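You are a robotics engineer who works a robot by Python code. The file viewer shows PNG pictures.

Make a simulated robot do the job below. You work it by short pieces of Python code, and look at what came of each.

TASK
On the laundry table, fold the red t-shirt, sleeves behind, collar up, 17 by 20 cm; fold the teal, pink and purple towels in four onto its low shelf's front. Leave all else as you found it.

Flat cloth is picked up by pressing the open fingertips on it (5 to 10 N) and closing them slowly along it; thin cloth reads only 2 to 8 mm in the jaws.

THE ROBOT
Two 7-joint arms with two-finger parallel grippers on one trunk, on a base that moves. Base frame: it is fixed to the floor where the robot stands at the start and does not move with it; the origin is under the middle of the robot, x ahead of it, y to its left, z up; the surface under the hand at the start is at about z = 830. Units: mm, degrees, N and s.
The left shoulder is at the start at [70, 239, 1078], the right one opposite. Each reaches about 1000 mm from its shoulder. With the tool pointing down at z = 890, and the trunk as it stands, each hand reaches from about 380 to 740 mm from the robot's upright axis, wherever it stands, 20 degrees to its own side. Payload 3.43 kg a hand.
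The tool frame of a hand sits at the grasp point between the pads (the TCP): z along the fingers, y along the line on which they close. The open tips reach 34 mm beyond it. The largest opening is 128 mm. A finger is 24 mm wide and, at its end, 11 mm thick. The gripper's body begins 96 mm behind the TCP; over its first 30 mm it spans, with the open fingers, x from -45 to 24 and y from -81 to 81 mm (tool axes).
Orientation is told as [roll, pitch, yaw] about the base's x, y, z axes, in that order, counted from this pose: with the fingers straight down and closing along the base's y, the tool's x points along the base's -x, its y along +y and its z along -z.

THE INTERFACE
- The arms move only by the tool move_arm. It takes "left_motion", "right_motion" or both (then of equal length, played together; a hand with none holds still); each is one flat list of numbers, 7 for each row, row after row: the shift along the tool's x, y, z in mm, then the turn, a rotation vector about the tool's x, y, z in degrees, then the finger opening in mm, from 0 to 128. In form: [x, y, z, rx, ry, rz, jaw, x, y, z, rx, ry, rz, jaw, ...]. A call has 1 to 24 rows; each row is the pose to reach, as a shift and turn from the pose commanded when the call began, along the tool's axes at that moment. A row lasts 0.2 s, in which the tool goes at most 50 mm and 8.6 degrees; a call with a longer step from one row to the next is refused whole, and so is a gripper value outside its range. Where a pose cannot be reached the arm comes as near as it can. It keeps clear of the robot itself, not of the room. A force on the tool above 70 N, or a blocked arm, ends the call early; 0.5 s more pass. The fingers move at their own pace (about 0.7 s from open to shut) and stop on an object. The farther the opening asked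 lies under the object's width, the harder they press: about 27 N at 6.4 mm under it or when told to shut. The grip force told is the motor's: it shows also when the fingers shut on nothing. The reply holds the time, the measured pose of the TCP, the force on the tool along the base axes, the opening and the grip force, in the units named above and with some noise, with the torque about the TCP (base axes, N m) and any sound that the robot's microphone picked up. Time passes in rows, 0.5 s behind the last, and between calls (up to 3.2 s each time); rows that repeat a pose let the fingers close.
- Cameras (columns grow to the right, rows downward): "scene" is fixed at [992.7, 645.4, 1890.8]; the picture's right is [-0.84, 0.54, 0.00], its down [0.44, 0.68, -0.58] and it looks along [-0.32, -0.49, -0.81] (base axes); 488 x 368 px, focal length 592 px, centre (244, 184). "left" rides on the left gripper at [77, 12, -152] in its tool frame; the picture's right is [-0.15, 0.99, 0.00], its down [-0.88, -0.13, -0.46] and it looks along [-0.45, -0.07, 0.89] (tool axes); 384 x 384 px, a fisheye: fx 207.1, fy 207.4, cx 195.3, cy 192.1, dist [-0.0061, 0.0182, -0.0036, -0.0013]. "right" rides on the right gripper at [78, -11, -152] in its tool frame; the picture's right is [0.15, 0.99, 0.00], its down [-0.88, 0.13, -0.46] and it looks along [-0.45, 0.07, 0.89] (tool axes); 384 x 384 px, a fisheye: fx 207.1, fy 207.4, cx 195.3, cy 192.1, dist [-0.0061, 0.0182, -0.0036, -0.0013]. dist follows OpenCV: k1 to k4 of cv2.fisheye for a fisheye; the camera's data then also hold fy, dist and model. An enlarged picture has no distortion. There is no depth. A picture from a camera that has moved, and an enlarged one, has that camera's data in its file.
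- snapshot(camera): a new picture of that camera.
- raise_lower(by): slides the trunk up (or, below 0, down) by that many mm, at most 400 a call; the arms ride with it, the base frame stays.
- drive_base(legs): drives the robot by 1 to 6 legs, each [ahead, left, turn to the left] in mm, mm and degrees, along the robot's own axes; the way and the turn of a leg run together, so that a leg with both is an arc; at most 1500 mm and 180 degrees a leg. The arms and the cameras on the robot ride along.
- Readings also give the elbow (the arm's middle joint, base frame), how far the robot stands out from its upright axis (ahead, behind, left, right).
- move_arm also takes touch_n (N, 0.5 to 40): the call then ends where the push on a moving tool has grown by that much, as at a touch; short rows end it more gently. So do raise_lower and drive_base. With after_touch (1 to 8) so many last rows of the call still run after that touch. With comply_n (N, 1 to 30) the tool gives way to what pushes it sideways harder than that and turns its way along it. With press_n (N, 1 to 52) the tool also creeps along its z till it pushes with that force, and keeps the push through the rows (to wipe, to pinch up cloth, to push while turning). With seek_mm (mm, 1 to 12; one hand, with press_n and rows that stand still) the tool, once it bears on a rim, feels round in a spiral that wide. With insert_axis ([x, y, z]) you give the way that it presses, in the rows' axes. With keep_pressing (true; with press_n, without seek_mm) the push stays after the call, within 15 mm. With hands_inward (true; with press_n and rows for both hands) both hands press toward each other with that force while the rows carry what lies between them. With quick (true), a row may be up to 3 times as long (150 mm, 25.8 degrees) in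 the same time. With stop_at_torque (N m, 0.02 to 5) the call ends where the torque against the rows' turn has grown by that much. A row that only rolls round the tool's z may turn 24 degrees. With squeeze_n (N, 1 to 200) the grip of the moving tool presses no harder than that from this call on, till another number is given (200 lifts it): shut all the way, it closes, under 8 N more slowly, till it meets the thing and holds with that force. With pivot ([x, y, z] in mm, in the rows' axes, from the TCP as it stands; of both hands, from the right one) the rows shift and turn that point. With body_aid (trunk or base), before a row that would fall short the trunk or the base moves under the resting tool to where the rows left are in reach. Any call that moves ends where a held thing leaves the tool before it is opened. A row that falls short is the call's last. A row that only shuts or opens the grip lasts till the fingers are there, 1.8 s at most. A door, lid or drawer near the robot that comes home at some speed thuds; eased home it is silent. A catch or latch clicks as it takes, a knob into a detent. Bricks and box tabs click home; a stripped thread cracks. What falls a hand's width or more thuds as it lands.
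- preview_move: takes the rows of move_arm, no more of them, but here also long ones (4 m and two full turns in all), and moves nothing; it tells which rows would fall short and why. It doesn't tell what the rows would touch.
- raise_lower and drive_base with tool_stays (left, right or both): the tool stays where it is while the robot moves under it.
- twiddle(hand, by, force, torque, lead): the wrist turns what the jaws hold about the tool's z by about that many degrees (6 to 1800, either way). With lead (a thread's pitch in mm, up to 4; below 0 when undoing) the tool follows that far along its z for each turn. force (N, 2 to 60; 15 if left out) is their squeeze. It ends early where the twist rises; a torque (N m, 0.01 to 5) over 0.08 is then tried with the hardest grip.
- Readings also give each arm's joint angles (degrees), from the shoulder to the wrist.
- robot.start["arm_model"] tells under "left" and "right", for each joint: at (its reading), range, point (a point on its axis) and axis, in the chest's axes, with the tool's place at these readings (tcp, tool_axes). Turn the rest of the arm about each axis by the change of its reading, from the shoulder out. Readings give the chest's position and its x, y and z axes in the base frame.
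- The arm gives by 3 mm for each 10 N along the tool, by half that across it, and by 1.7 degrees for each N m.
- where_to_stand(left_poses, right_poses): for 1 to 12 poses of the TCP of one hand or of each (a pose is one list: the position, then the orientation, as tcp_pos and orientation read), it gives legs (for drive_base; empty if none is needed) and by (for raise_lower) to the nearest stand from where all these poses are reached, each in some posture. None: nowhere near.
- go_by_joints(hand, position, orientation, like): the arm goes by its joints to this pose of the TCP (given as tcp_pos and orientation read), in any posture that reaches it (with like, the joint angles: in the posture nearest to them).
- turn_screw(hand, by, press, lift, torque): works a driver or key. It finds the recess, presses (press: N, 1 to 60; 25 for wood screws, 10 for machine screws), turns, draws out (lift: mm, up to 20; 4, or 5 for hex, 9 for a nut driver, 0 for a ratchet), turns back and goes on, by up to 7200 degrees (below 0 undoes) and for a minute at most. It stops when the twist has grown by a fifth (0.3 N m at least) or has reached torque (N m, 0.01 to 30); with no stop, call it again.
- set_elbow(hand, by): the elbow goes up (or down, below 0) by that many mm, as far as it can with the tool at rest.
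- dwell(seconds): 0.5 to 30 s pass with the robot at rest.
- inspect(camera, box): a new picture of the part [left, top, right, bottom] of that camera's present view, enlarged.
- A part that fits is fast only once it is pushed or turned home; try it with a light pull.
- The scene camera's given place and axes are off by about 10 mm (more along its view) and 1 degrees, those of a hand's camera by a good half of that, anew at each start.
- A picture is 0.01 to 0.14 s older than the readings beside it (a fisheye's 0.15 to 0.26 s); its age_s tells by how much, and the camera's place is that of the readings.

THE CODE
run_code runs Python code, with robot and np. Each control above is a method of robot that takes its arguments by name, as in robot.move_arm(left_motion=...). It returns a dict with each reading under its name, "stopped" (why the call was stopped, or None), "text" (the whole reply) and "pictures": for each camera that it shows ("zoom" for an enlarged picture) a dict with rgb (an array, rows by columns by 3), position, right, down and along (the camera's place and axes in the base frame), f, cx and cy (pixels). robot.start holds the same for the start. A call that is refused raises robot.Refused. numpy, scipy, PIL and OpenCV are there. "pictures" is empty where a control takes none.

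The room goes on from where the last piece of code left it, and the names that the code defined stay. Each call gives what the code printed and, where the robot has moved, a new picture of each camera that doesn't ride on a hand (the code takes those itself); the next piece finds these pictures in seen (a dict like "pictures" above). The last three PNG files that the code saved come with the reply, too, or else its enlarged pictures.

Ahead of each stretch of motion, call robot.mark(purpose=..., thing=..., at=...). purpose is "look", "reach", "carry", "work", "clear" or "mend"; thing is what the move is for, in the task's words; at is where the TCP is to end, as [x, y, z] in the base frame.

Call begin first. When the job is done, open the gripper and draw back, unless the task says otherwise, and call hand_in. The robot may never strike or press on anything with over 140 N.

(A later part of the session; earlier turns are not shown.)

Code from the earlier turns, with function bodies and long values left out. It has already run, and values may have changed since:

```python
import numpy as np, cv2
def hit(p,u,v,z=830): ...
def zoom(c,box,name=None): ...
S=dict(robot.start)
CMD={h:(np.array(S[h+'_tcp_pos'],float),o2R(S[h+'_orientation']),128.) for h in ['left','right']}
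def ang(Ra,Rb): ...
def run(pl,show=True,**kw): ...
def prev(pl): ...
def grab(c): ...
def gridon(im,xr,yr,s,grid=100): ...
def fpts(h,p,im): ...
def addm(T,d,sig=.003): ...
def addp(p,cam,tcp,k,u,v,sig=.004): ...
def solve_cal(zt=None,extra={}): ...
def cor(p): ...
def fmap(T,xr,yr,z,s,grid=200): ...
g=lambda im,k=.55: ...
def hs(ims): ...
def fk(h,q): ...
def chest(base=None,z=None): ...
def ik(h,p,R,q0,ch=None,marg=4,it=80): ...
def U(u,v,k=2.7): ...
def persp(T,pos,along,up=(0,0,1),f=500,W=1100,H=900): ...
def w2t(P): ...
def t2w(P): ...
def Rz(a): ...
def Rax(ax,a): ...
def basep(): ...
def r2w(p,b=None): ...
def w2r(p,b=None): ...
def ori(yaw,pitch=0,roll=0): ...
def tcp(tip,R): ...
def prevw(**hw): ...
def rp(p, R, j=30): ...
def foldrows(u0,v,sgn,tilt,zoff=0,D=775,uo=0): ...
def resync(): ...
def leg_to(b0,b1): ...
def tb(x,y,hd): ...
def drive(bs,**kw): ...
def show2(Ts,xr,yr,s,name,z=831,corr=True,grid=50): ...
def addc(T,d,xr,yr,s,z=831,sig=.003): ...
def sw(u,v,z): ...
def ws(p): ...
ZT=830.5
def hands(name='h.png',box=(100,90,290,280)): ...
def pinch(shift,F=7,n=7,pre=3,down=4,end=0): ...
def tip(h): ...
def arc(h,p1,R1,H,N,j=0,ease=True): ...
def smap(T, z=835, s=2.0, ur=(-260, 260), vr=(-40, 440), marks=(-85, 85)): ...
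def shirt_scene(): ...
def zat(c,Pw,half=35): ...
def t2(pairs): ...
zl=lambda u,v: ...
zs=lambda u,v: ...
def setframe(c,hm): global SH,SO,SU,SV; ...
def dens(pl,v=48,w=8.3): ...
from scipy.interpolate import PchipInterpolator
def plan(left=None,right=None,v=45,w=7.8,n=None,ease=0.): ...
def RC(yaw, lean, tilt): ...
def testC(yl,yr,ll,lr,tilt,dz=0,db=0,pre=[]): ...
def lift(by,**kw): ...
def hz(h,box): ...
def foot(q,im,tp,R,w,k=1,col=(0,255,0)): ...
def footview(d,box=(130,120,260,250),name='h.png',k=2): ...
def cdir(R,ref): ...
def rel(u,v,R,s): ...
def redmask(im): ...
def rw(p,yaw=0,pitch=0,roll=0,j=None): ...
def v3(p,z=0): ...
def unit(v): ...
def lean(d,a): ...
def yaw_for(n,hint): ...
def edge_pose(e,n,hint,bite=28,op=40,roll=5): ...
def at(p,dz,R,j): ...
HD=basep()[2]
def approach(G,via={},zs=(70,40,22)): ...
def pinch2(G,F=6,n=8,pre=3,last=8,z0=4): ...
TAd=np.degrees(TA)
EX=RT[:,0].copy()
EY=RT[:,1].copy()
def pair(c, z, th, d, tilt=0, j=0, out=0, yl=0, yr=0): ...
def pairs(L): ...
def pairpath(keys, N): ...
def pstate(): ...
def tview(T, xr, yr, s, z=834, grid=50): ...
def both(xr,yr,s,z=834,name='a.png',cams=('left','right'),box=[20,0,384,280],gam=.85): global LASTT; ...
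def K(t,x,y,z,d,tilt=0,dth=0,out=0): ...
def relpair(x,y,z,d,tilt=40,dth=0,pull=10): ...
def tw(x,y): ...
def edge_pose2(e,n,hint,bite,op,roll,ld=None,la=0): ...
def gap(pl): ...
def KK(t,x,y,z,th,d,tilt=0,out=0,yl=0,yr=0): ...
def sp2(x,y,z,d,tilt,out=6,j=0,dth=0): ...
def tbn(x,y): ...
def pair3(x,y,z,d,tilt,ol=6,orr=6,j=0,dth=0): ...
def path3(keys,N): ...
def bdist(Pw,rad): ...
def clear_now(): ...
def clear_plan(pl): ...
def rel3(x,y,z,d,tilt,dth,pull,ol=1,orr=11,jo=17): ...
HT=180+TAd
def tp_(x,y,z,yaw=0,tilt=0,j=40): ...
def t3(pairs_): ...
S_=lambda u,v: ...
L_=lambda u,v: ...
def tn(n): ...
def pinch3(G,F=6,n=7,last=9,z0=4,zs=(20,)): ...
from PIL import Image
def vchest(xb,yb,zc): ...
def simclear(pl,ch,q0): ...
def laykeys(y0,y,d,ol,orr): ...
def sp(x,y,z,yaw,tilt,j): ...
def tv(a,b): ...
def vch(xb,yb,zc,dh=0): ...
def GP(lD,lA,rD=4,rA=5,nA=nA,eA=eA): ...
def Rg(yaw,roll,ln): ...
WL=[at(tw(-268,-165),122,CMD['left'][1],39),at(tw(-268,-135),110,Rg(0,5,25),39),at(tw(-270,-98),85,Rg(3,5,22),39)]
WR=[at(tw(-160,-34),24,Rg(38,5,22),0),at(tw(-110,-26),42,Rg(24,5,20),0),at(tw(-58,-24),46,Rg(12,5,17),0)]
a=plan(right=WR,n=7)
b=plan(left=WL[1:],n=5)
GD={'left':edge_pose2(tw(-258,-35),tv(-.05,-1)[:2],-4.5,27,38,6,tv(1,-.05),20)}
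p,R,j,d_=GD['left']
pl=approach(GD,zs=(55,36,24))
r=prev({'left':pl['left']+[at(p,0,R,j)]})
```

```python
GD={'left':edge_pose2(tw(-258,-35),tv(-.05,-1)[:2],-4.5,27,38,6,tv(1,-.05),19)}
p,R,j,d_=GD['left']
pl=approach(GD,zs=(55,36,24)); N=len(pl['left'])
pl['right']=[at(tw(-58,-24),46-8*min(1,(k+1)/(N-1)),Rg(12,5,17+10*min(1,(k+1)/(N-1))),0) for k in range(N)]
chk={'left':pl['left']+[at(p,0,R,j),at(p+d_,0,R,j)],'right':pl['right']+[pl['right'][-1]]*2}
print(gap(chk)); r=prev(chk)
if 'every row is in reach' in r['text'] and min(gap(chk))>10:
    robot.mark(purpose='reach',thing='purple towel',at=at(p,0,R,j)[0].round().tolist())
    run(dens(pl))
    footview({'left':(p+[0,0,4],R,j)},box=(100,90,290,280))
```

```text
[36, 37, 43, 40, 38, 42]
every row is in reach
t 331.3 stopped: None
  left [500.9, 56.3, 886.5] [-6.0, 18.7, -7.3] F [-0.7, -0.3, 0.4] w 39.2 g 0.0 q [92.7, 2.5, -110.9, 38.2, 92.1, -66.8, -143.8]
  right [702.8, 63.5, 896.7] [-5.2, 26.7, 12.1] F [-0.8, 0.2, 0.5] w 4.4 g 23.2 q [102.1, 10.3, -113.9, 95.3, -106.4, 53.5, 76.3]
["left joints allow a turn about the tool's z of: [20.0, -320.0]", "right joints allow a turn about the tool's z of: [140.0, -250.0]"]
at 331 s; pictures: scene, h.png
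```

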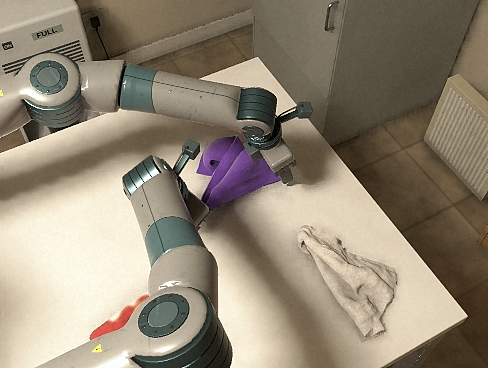

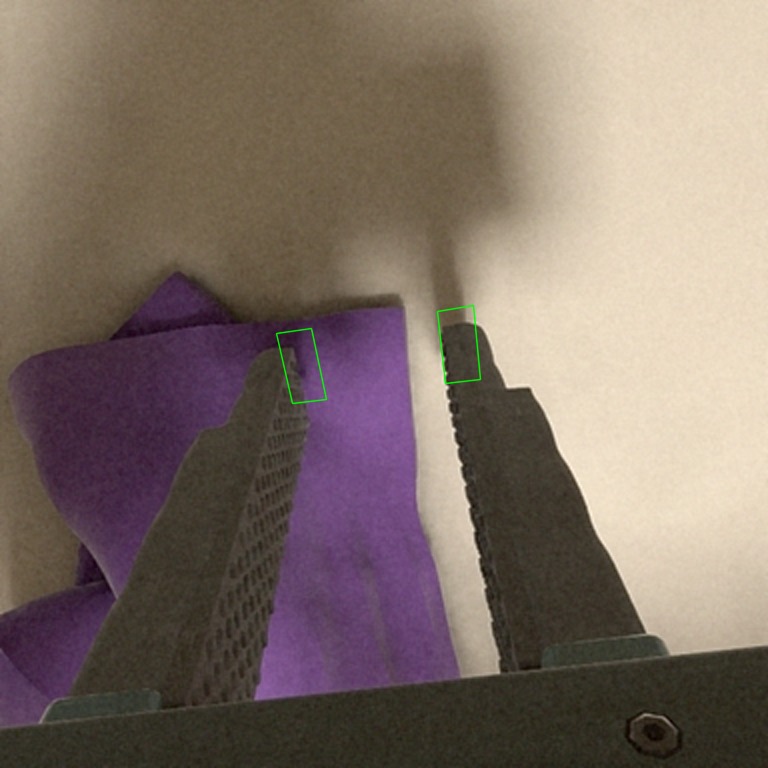

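```python
pinch3(GD,F=6,n=7,last=9,z0=7,zs=())
hands(box=(90,80,300,290)); print(w2t(tip('left'))-[0,0,ZT],w2t(tip('right'))-[0,0,ZT],pstate())
```

```text
t 334.3 stopped: None
  left [497.8, 42.5, 869.0] [-5.9, 19.1, -7.4] F [0.5, 2.3, 5.4] w 4.1 g 22.2 q [91.1, 3.9, -110.3, 38.7, 90.5, -65.2, -144.1]
  right [702.4, 62.9, 896.4] [-5.2, 26.7, 12.1] F [-1.7, 0.0, 0.5] w 4.4 g 23.7 q [102.0, 10.1, -113.9, 94.9, -106.4, 53.4, 76.2]
["left joints allow a turn about the tool's z of: [20.0, -320.0]"]
[-257.07014185  -56.89261786    6.54192627] [-58. -24.  38.] (array([586.89604385,  49.02359514]), np.float64(22.27096313576658), np.float64(4.869711912826395), np.float64(201.76928825989188), np.float64(-12.26971191282638), np.float64(7.1302880871735965))
at 334 s; pictures: scene, h.png
```

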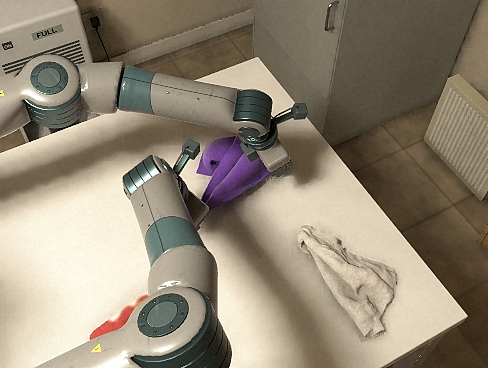

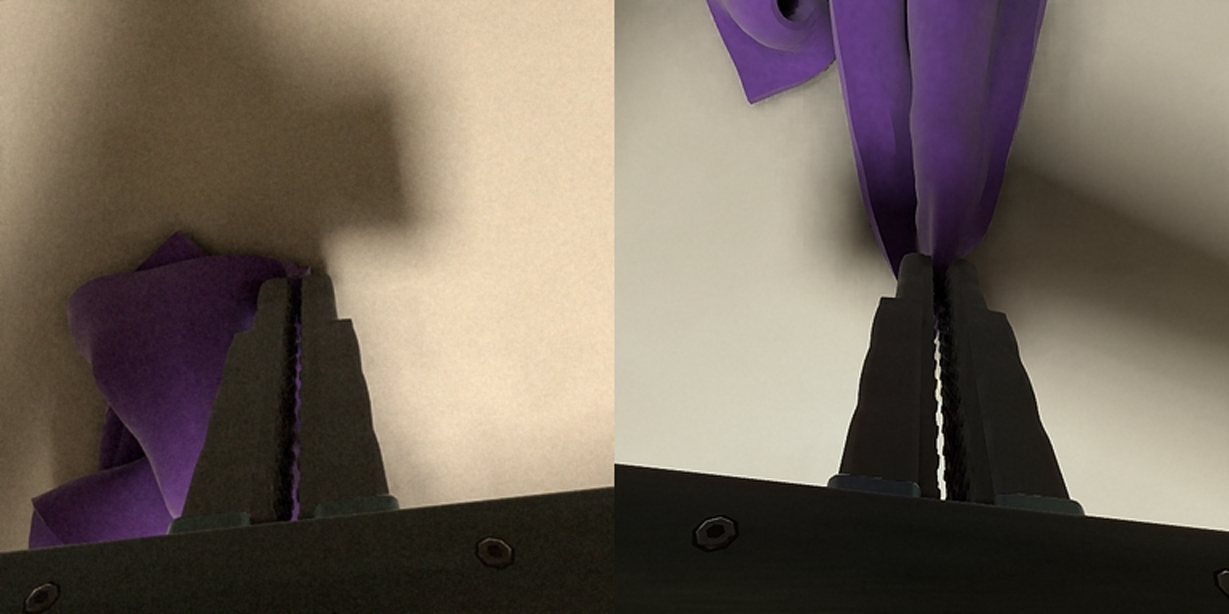

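```python
def pair4(x,y,z,th,d,tilt,ll,lr,yl=0,yr=0,dz=0,j=0):
    e=np.array([np.cos(np.radians(th)),np.sin(np.radians(th)),0]); n=np.array([e[1],-e[0],0]); c=v3(tw(x,y))
    return {h:at(c+s*e*d/2,z+s*dz/2,lean(n,tilt)@lean(e,l)@ori(th+yy),j) for h,s,l,yy in(('left',-1,ll,yl),('right',1,lr,yr))}
def path4(keys,N):
    Kk=np.array(keys,float); f=PchipInterpolator(Kk[:,0],Kk[:,1:])
    return pairs([pair4(*x) for x in f(np.linspace(Kk[0,0],Kk[-1,0],N+1)[1:])])
c,z,th,d,yl,yr=pstate(); ct=w2t([*c,0])
k0=(0,ct[0],ct[1],z,th,d,-5,19,27,yl,yr,31.5)
a=pair4(*k0[1:]); print({h:(np.linalg.norm(a[h][0]-CMD[h][0]).round(1),round(ang(a[h][1],CMD[h][1]),1)) for h in a})
keys=[k0,(.25,-140,-70,130,th+10,204,-3,18,23,-7,4,8),(.6,-95,-95,290,th+45,206,0,14,16,0,0,0),(1,-10,-85,440,90+TAd,207,0,10,10,0,0,0)]
pl=path4(keys,18); print(gap(pl)); r=prev(pl)
if 'every row is in reach' in r['text'] and min(gap(pl))>10:
    robot.mark(purpose='carry',thing='purple towel',at=pl['right'][-1][0].round().tolist())
    run(dens(pl)); hands(box=(40,20,344,324))
    q=zoom('scene',[100,0,400,226]); Image.fromarray(cv2.resize(g(q['rgb'],.7),None,fx=2,fy=2,interpolation=cv2.INTER_CUBIC)).save('s.png')
```

```text
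{'left': (np.float64(1.8), np.float64(3.9)), 'right': (np.float64(2.3), np.float64(4.1))}
[45, 44, 43, 42, 40, 40, 39, 39, 39, 39, 39, 39, 38, 38, 38, 39, 39, 39]
every row is in reach
t 339.4 stopped: None
  left [721.4, -105.1, 1301.9] [-0.2, 10.1, 85.5] F [-0.5, 0.2, -0.9] w 4.1 g 22.3 q [135.5, 21.4, -115.6, 63.7, 121.5, -109.4, -55.1]
  right [738.4, 102.1, 1301.3] [-0.1, 10.2, 85.5] F [-0.5, -0.5, -0.6] w 4.4 g 22.8 q [122.4, 4.6, -86.2, 51.9, -60.8, 105.6, -34.3]
["left joints allow a turn about the tool's z of: [120.0, -240.0]", "right joints allow a turn about the tool's z of: [230.0, -140.0]"]
at 340 s; pictures: scene, h.png, s.png
```

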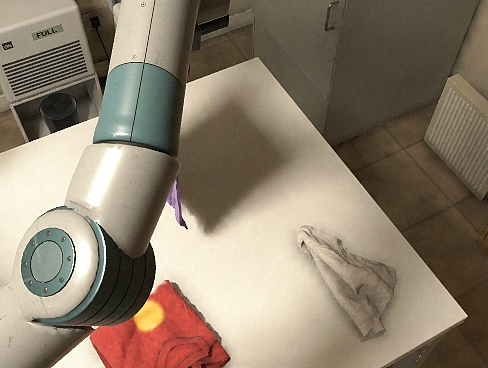

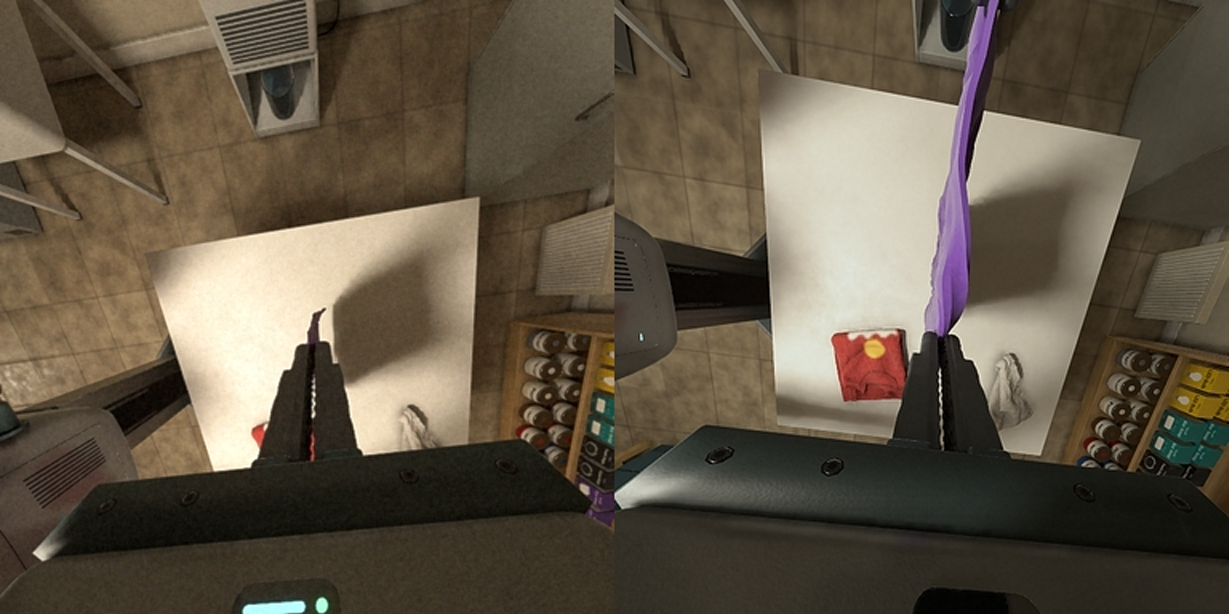

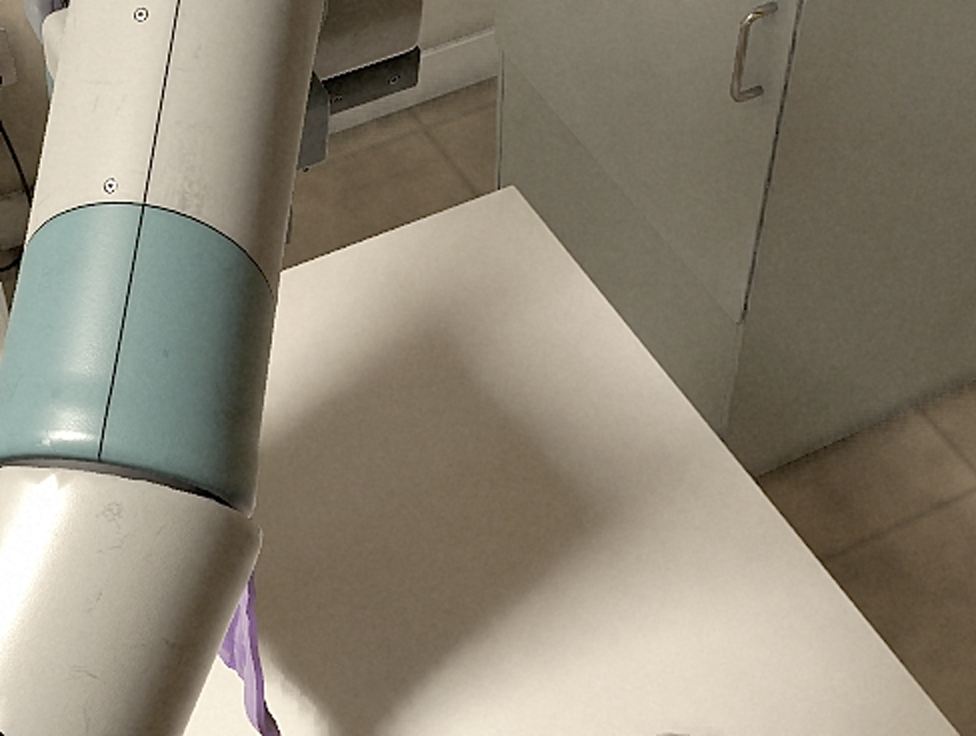

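```python
qs=zat('scene',t2w([-10,40,ZT+60]),22); ql=zat('left',t2w([-10,-205,ZT+60]),30); qr=zat('right',t2w([-10,-85,ZT+430]),95)
ims=[cv2.resize(g(q['rgb'],.7),None,fx=768/q['rgb'].shape[0]*.75,fy=768/q['rgb'].shape[0]*.75,interpolation=cv2.INTER_CUBIC) for q in(qs,ql)]
print([q['rgb'].shape for q in(qs,ql,qr)],[i.shape for i in ims])
Image.fromarray(np.hstack(ims)).save('s.png')
Image.fromarray(cv2.resize(g(qr['rgb'],.7),None,fx=2,fy=2,interpolation=cv2.INTER_CUBIC)).save('h.png')
```

```text
[(368, 488, 3), (384, 384, 3), (384, 384, 3)] [(576, 764, 3), (576, 576, 3)]
at 341 s; pictures: s.png, h.png
```

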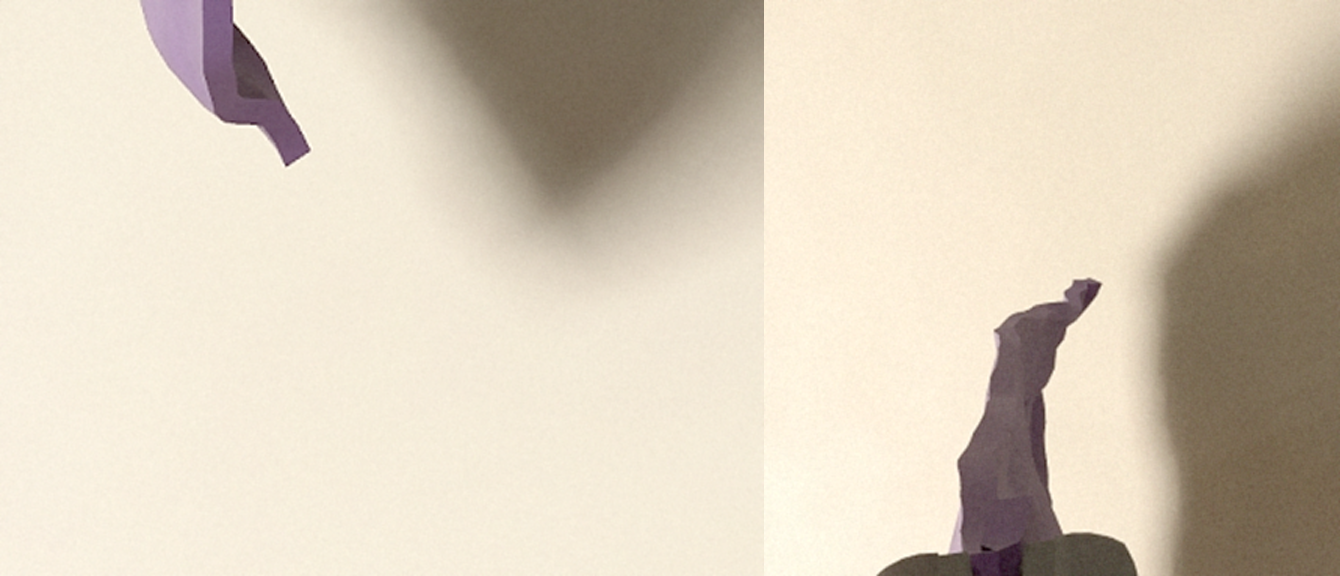

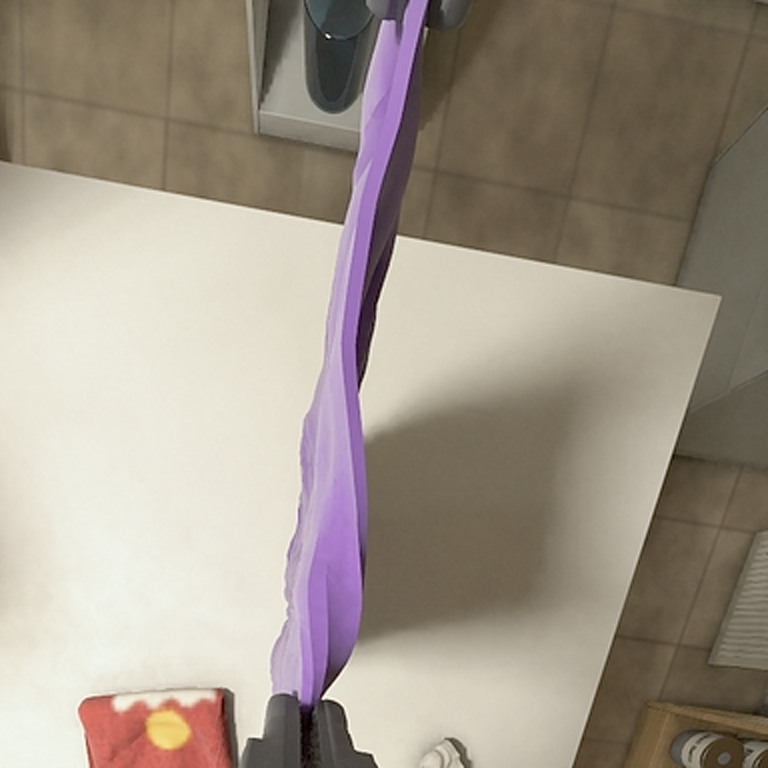

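```python
for z in(40,60,80,100): print(z,w2t(hit(qs,298/1.565,158/1.565,ZT+z)).round(),w2t(hit(ql,(1095-764)/1.5,285/1.5,ZT+z)).round())
YW2=-150
ch=vch(880,-130,1156)
keys=[(0,237,-270,440,90+TAd,208,0,10,10),(.3,400,-190,415,90+TAd,209,0,9,9),(.45,468,YW2,330,90+TAd,210,3,8,8),(.62,462,YW2,110,90+TAd,210,6,8,8),(.72,380,YW2,62,90+TAd,210,6,8,8),(.86,230,YW2,85,90+TAd,210,6,8,8),(1,96,YW2,168,90+TAd,210,6,8,8)]
pl=path4(keys,30); simclear(pl,ch,{h:S[h+'_joint angles'] for h in pl})
for xb in(880,900,920):
  ch=vch(xb,-130,1156)
  for k in[(470,YW2,110,90+TAd,210,6,8,8),(470,YW2,330,90+TAd,210,3,8,8),(326,YW2,22,90+TAd,210,40,8,8),(365,YW2,40,90+TAd,210,30,8,8),(96,YW2,168,90+TAd,210,6,8,8)]:
    a=pair4(*k); print(xb,k[:3],[ (ik(h,a[h][0],a[h][1],q,ch=ch,marg=1)[0].round().tolist(),round(ik(h,a[h][0],a[h][1],q,ch=ch,marg=1)[1],1)) for h,q in(('left',[96.8,31.2,-94.5,112.8,92.8,-86.5,-8.8]),('right',[111.5,28.1,-113.9,112.7,-79.2,70.6,-10.8]))])
```

```text
40 [-13.   1. 870.] [ -23. -208.  870.]
60 [ -9.  12. 890.] [ -23. -209.  890.]
80 [ -5.  24. 910.] [ -23. -210.  910.]
100 [ -0.  36. 930.] [ -23. -211.  930.]
   left hand [121 180 583 631] forearm [277 330 618 787] err 0.2 q [ 112.    8. -124.   55.  116.  -81.  -50.]
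   right hand [121 337 396 631] forearm [277 444 350 787] err 0.2 q [102.  15. -97.  58. -77.  83. -49.]
880 (470, -150, 110) [([103.0, 29.0, -95.0, 137.0, 96.0, -92.0, 18.0], np.float64(0.0)), ([117.0, 32.0, -111.0, 140.0, -87.0, 63.0, 15.0], np.float64(0.0))]
880 (470, -150, 330) [([122.0, 29.0, -81.0, 119.0, 125.0, -104.0, 4.0], np.float64(0.1)), ([134.0, 34.0, -96.0, 121.0, -51.0, 80.0, -6.0], np.float64(0.0))]
880 (326, -150, 22) [([91.0, 26.0, -112.0, 136.0, 42.0, -98.0, 26.0], np.float64(0.0)), ([100.0, 27.0, -123.0, 138.0, -147.0, 76.0, 33.0], np.float64(0.0))]
880 (365, -150, 40) [([95.0, 27.0, -107.0, 137.0, 58.0, -95.0, 25.0], np.float64(0.2)), ([106.0, 28.0, -120.0, 140.0, -131.0, 70.0, 30.0], np.float64(0.0))]
880 (96, -150, 168) [([101.0, 12.0, -96.0, 55.0, 91.0, -94.0, -47.0], np.float64(0.1)), ([106.0, 15.0, -106.0, 58.0, -69.0, 79.0, -50.0], np.float64(0.1))]
900 (470, -150, 110) [([103.0, 29.0, -95.0, 134.0, 95.0, -92.0, 15.0], np.float64(0.1)), ([116.0, 32.0, -111.0, 136.0, -86.0, 63.0, 11.0], np.float64(0.1))]
900 (470, -150, 330) [([122.0, 29.0, -82.0, 117.0, 123.0, -105.0, 1.0], np.float64(0.0)), ([133.0, 34.0, -97.0, 119.0, -52.0, 81.0, -8.0], np.float64(0.0))]
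900 (326, -150, 22) [([91.0, 27.0, -111.0, 133.0, 42.0, -96.0, 23.0], np.float64(0.0)), ([101.0, 28.0, -123.0, 135.0, -146.0, 73.0, 30.0], np.float64(0.0))]
900 (365, -150, 40) [([95.0, 28.0, -107.0, 134.0, 58.0, -94.0, 21.0], np.float64(0.2)), ([106.0, 29.0, -120.0, 137.0, -130.0, 68.0, 27.0], np.float64(0.0))]
900 (96, -150, 168) [([101.0, 8.0, -96.0, 47.0, 91.0, -94.0, -52.0], np.float64(0.1)), ([104.0, 12.0, -106.0, 50.0, -68.0, 80.0, -55.0], np.float64(0.0))]
920 (470, -150, 110) [([102.0, 30.0, -95.0, 131.0, 95.0, -93.0, 11.0], np.float64(0.0)), ([116.0, 32.0, -111.0, 133.0, -85.0, 64.0, 7.0], np.float64(0.0))]
920 (470, -150, 330) [([121.0, 29.0, -83.0, 114.0, 121.0, -106.0, -1.0], np.float64(0.0)), ([132.0, 33.0, -98.0, 116.0, -53.0, 82.0, -10.0], np.float64(0.0))]
920 (326, -150, 22) [([91.0, 27.0, -110.0, 129.0, 42.0, -94.0, 21.0], np.float64(0.0)), ([101.0, 29.0, -122.0, 131.0, -145.0, 71.0, 28.0], np.float64(0.0))]
920 (365, -150, 40) [([95.0, 28.0, -107.0, 131.0, 58.0, -92.0, 18.0], np.float64(0.1)), ([106.0, 29.0, -120.0, 133.0, -129.0, 66.0, 24.0], np.float64(0.2))]
920 (96, -150, 168) [([100.0, 4.0, -97.0, 36.0, 91.0, -94.0, -58.0], np.float64(0.1)), ([103.0, 8.0, -105.0, 40.0, -68.0, 82.0, -60.0], np.float64(0.0))]
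at 341 s; pictures: none, as the robot has not moved
```

```python
robot.mark(purpose='carry',thing='purple towel',at=t2w([100,-45,ZT+192]).round().tolist())
r=drive([tbn(900,-130)])
c,z,th,d,yl,yr=pstate(); ct=w2t([*c,0]); print(ct,z,th,d)
T0=90+TAd
keys=[(0,ct[0],ct[1],z,th,d,0,10,10),(.2,410,-190,405,T0,208,0,9,9),(.34,472,YW2-5,300,T0,209,3,8,8),(.54,462,YW2,110,T0,209,6,8,8),(.66,380,YW2,62,T0,209,6,8,8),(.84,230,YW2,85,T0,209,6,8,8),(1,102,YW2,158,T0,209,6,8,8)]
pl=path4(keys,30); print(gap(pl)); r2=prev(pl)
if 'every row is in reach' in r2['text'] and not r['stopped']:
    run(dens(pl))
    both((60,480),(-360,60),1.7,gam=.65)
```

```text
legs [[-266.9, 185.8, -0.4]]
t 343.8 stopped: None
  left [973.7, -308.2, 1301.6] [-0.2, 10.1, 85.2] F [-0.5, -0.2, -1.0] w 4.1 g 22.5 q [135.5, 21.4, -115.6, 63.8, 121.5, -109.4, -55.1]
  right [991.7, -101.3, 1301.4] [-0.1, 10.2, 85.2] F [-0.6, 0.1, -0.7] w 4.4 g 23.5 q [122.4, 4.6, -86.2, 51.9, -60.8, 105.5, -34.3]
base [1636.7, -126.1, 175.5] want [1634.1 -123.5  175.5] table frame [ 903. -132.    0.] out [710.0, 300.0, 460.0, 320.0]
[ 257.06724905 -268.28423929    0.        ] 437.5322480530315 85.04419657017709 207.6229017531019
[40, 40, 40, 41, 41, 41, 42, 43, 43, 44, 44, 44, 44, 44, 44, 44, 44, 44, 44, 44, 44, 44, 44, 44, 44, 44, 44, 44, 44, 44]
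every row is in reach
t 352.1 stopped: None
  left [832.3, -181.0, 1022.7] [6.1, 8.1, 86.3] F [-0.4, -0.1, -1.0] w 4.1 g 22.0 q [109.7, 7.3, -119.5, 51.6, 111.6, -82.7, -51.3]
  right [848.6, 28.5, 1022.2] [6.1, 8.1, 86.3] F [-0.1, -0.2, 0.0] w 4.4 g 23.2 q [100.7, 14.5, -95.5, 54.5, -77.7, 83.7, -50.6]
["left joints allow a turn about the tool's z of: [120.0, -230.0]", "right joints allow a turn about the tool's z of: [230.0, -120.0]"]
at 353 s; pictures: scene, a.png
```

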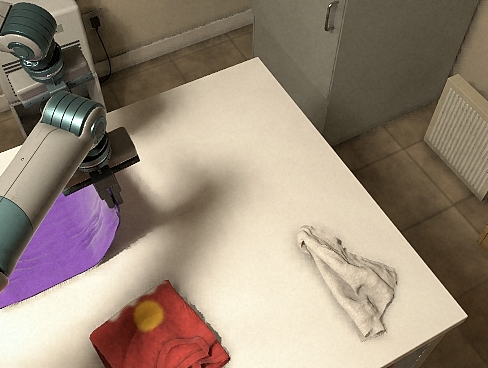

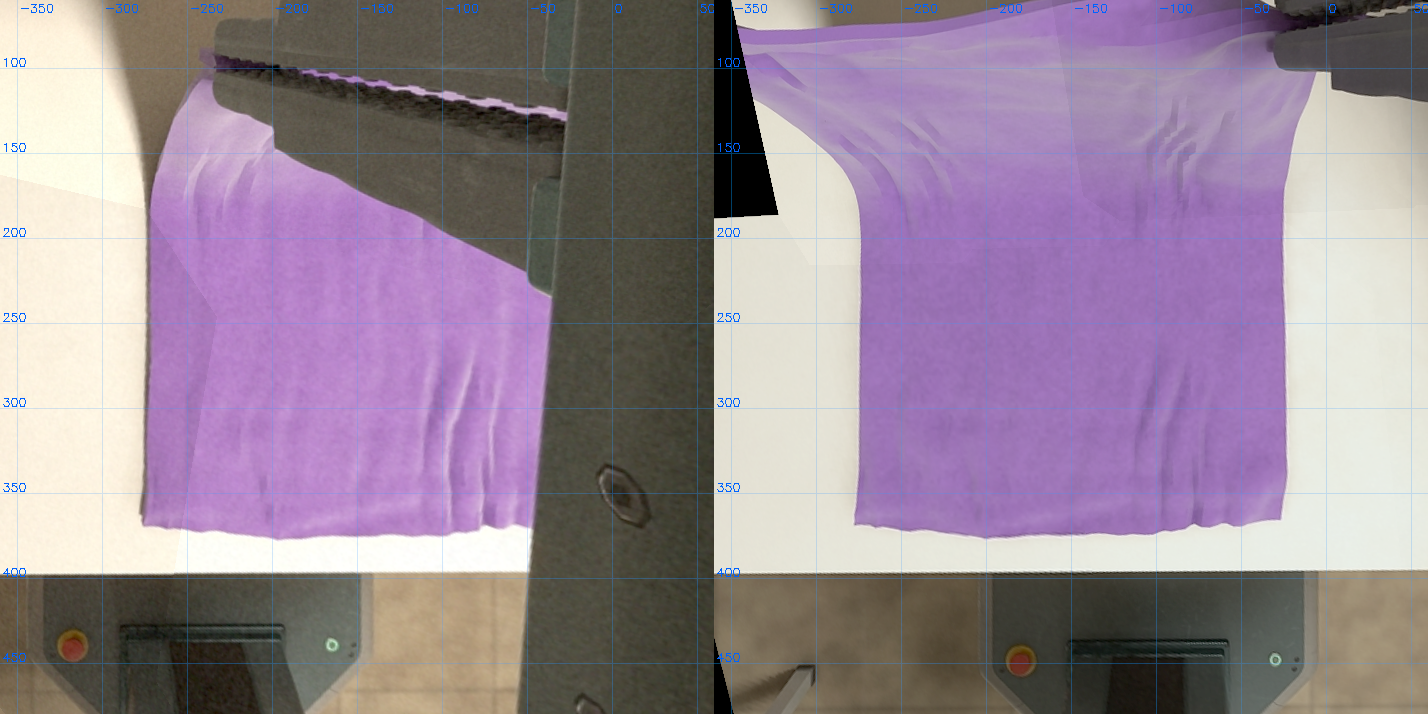

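```python
keys=[(0,102,YW2,158,T0,209,6,8,8),(.27,178,YW2-.5,163,T0,212,10,7,7),(.53,253,YW2-1,125,T0,214,21,6,6),(.8,316,YW2-1,63,T0,215,34,5,5),(1,339,YW2-1,24,T0,215,40,5,5)]
pl=path4(keys,14); r=prev(pl); print(gap(pl))
if 'every row is in reach' in r['text']:
    robot.mark(purpose='work',thing='purple towel',at=pl['left'][-1][0].round().tolist())
    run(dens(pl))
    both((100,440),(-360,60),1.7,gam=.65)
```

```text
every row is in reach
[45, 46, 47, 48, 49, 50, 51, 52, 53, 54, 54, 54, 54, 54]
t 356.3 stopped: None
  left [1086.5, -206.1, 880.6] [40.0, 3.6, 88.7] F [-1.3, 2.1, 2.0] w 4.1 g 22.4 q [106.1, 21.6, -127.9, 136.4, 42.8, -82.5, 37.7]
  right [1102.7, 7.9, 880.7] [40.2, 4.1, 88.9] F [-1.9, -1.6, 0.2] w 4.4 g 23.3 q [92.1, 30.3, -111.6, 136.9, -144.2, 84.8, 23.7]
["left joints allow a turn about the tool's z of: [230.0, -180.0]", "right joints allow a turn about the tool's z of: [200.0, -230.0]"]
at 356 s; pictures: scene, a.png
```

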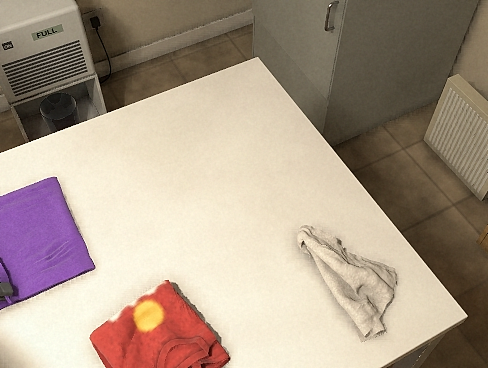

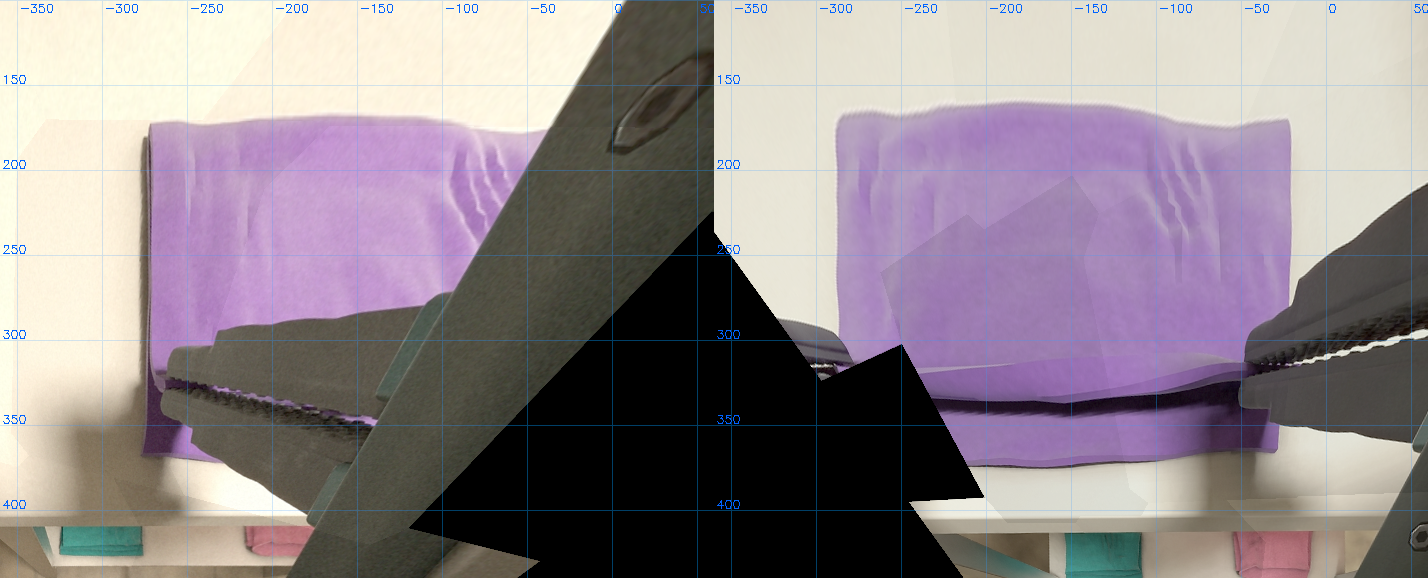

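```python
pull=7; tilt=40
seq=[(pull*.5,-1,tilt,0),(pull,-2,tilt,0),(pull+1,-1,tilt,12),(pull+4,0,tilt,16),(pull+13,2,tilt-1,16),(pull+25,7,tilt-4,16),(pull+34,20,tilt-10,17),(pull+36,50,tilt-17,20),(pull+26,88,tilt-24,26),(pull+6,125,tilt-31,32),(pull-24,155,tilt-38,38)]
pl=pairs([pair4(339+dx,YW2-1,24+dz,T0,215,t,5*min(1,t/30),5*min(1,t/30),j=j) for dx,dz,t,j in seq])
r=prev(pl); print(gap(pl))
if 'every row is in reach' in r['text']:
    robot.mark(purpose='clear',thing='purple towel',at=pl['left'][-1][0].round().tolist())
    run(dens(pl))
    both((130,420),(-330,30),2.1,gam=.65)
```

```text
every row is in reach
[54, 54, 54, 54, 54, 54, 54, 56, 58, 60, 62]
t 359.9 stopped: None
  left [1047.7, -206.1, 1042.6] [2.0, 0.2, 85.4] F [0.0, 0.5, -0.2] w 38.5 g 0.1 q [120.1, 29.2, -112.3, 104.9, 111.7, -77.1, -21.6]
  right [1064.4, 8.9, 1042.2] [2.2, 0.5, 85.5] F [0.3, -0.5, 0.0] w 38.5 g 0.1 q [108.6, 27.4, -96.1, 103.2, -75.6, 87.7, -15.3]
["left joints allow a turn about the tool's z of: [150.0, -210.0]", "right joints allow a turn about the tool's z of: [210.0, -150.0]"]
at 360 s; pictures: scene, a.png
```

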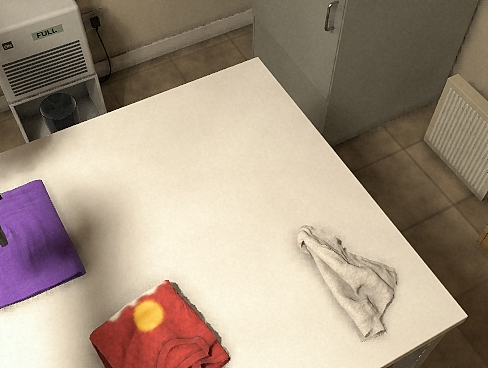

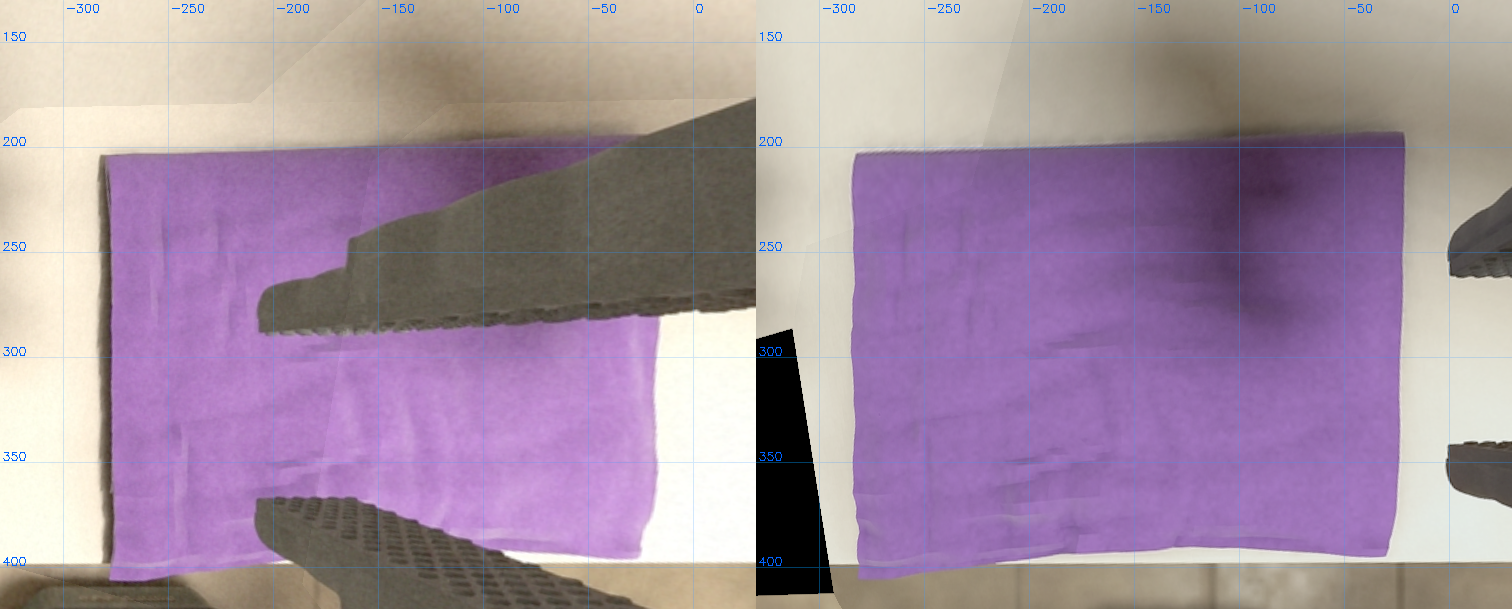

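```python
G={'left':edge_pose2(tw(212,-22),-EY[:2],HD-180,31,42,6,-EX,4),'right':edge_pose2(tw(373,-25.5),-EY[:2],HD-180,31,42,6,EX,4)}
Rv=ori(HT-130)
pl=approach(G,via={'left':[(tcp(t2w([222,-160,ZT+150]),Rv),Rv,40)]},zs=(70,42,24))
r=prev(pl); print(gap(pl), len(pl['left']))
if 'every row is in reach' in r['text'] and min(gap(pl))>12:
    robot.mark(purpose='reach',thing='purple towel',at=at(G['right'][0],0,G['right'][1],0)[0].round().tolist())
    run(dens(pl))
    footview({h:(p+[0,0,4],R,j) for h,(p,R,j,d) in G.items()},box=(110,100,280,270))
```

```text
every row is in reach
[49, 41, 38, 36, 32, 26, 21, 19, 20, 23, 28, 37, 37, 37] 14
t 364.0 stopped: None
  left [952.9, 31.6, 888.2] [-6.2, -3.8, -4.4] F [-1.3, -0.1, -0.1] w 41.4 g 0.1 q [93.8, -10.9, -106.6, 45.7, 104.2, -87.4, -125.1]
  right [1118.0, 16.4, 887.5] [-6.0, 4.0, -4.4] F [-0.4, -0.1, 0.4] w 41.4 g 0.0 q [100.6, 32.6, -108.8, 119.2, -92.5, 68.0, 85.8]
["left joints allow a turn about the tool's z of: [40.0, -310.0]", "right joints allow a turn about the tool's z of: [80.0, -250.0]"]
at 364 s; pictures: scene, h.png
```

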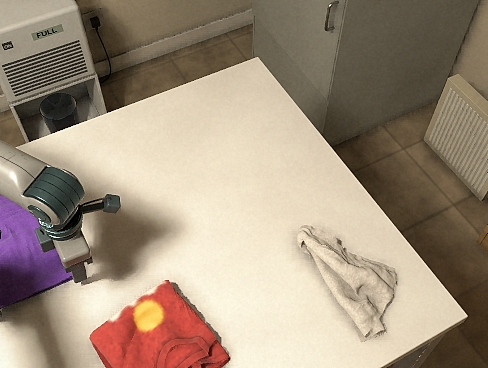

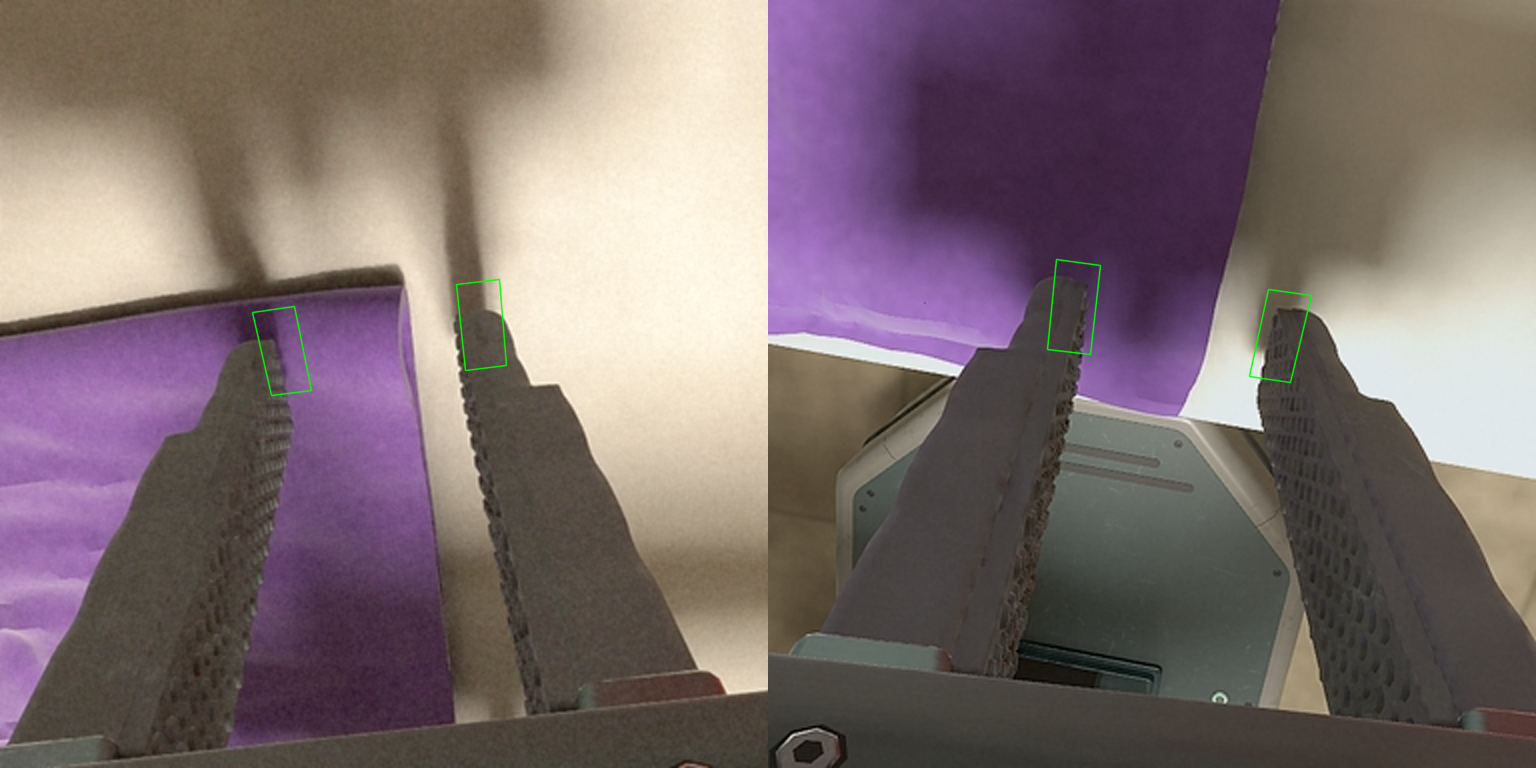

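```python
G={'left':edge_pose2(tw(212,-23.5),-EY[:2],HD-180,31,42,6,-EX,4),'right':edge_pose2(tw(373,-26.5),-EY[:2],HD-180,31,42,6,EX,4)}
pinch3(G,F=6,n=8,last=12,z0=5,zs=(17,))
hands(); print(pstate())
```

```text
t 367.7 stopped: None
  left [952.5, 13.8, 869.5] [-6.0, -4.2, -4.5] F [0.8, 2.5, 5.2] w 5.9 g 14.5 q [92.2, -8.2, -106.0, 48.7, 102.5, -86.4, -124.7]
  right [1115.9, -1.8, 868.6] [-6.0, 4.3, -4.4] F [-0.8, 2.3, 6.4] w 4.1 g 26.8 q [98.1, 29.9, -108.8, 117.8, -95.0, 67.5, 87.9]
["left joints allow a turn about the tool's z of: [40.0, -310.0]", "right joints allow a turn about the tool's z of: [80.0, -260.0]"]
(array([1033.89474311,    2.45685031]), np.float64(4.829249935702819), np.float64(354.5148469855611), np.float64(159.1382149119748), np.float64(0.9851530144388789), np.float64(1.0851530144389017))
at 368 s; pictures: scene, h.png
```

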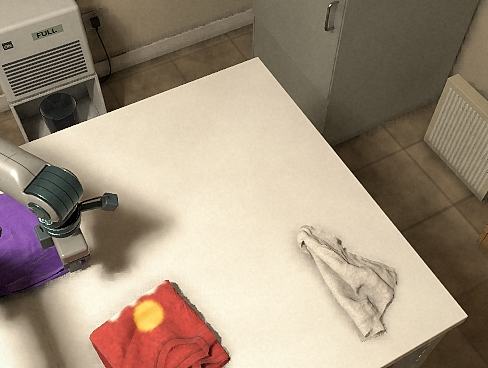

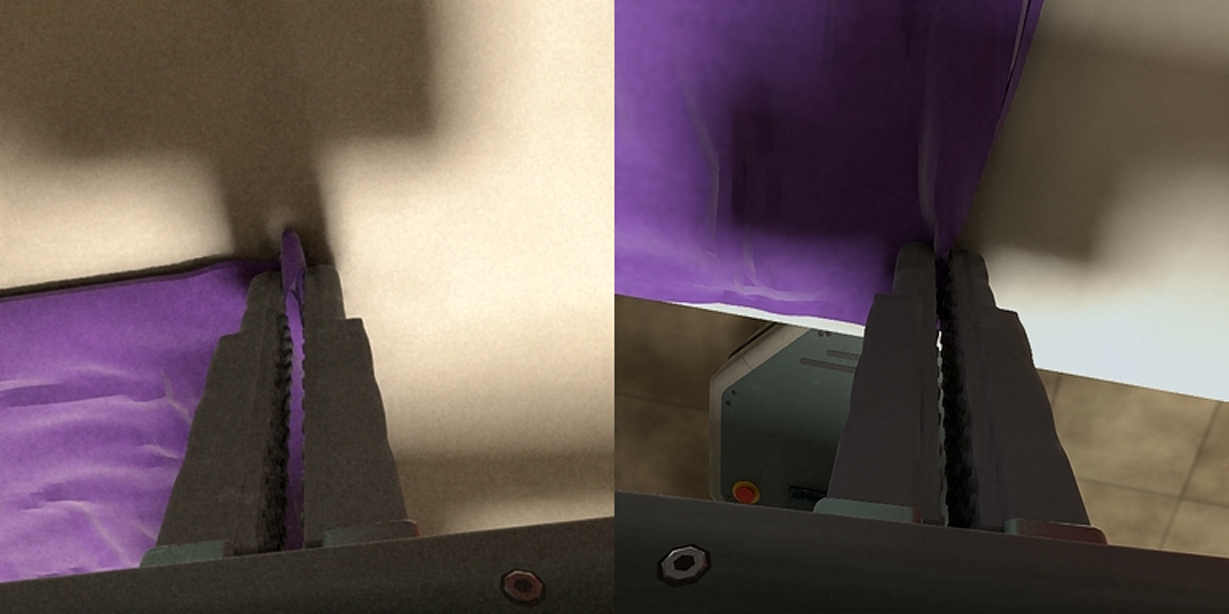

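```python
c,z,th,d,yl,yr=pstate(); ct=w2t([*c,0]); th=(th+180)%360-180
PLp=pairpath([KK(0,ct[0],ct[1],z,th,d,-6,4,yl,yr),KK(.28,292,-90,110,th+2,d-.5,-3,5),KK(.58,335,-125,220,th+35,d-1,0,6),KK(1,475,-132,262,90+TAd,d-1,0,6)],16)
r=prev(PLp); print(gap(PLp))
if 'every row is in reach' in r['text'] and min(gap(PLp))>12:
    robot.mark(purpose='carry',thing='purple towel',at=PLp['right'][-1][0].round().tolist())
    run(dens({h:v[:5] for h,v in PLp.items()}))
    hands(box=(60,50,324,314))
    q=zoom('scene',[0,170,150,320]); Image.fromarray(cv2.resize(g(q['rgb'],.6),None,fx=2,fy=2,interpolation=cv2.INTER_CUBIC)).save('s.png')
```

```text
every row is in reach
[36, 38, 39, 41, 42, 44, 45, 47, 48, 48, 48, 48, 48, 48, 48, 48]
t 369.3 stopped: None
  left [950.0, -36.1, 984.2] [-2.8, -5.2, -2.3] F [-0.1, 1.0, -0.8] w 4.8 g 26.6 q [101.1, 1.4, -100.7, 59.1, 107.6, -91.8, -121.6]
  right [1113.9, -42.6, 984.4] [-2.5, 4.8, -2.8] F [-0.2, -0.6, -0.9] w 3.7 g 27.1 q [108.4, 23.7, -102.0, 114.7, -81.3, 76.4, 87.1]
["left joints allow a turn about the tool's z of: [50.0, -310.0]", "right joints allow a turn about the tool's z of: [110.0, -260.0]"]
at 369 s; pictures: scene, h.png, s.png
```

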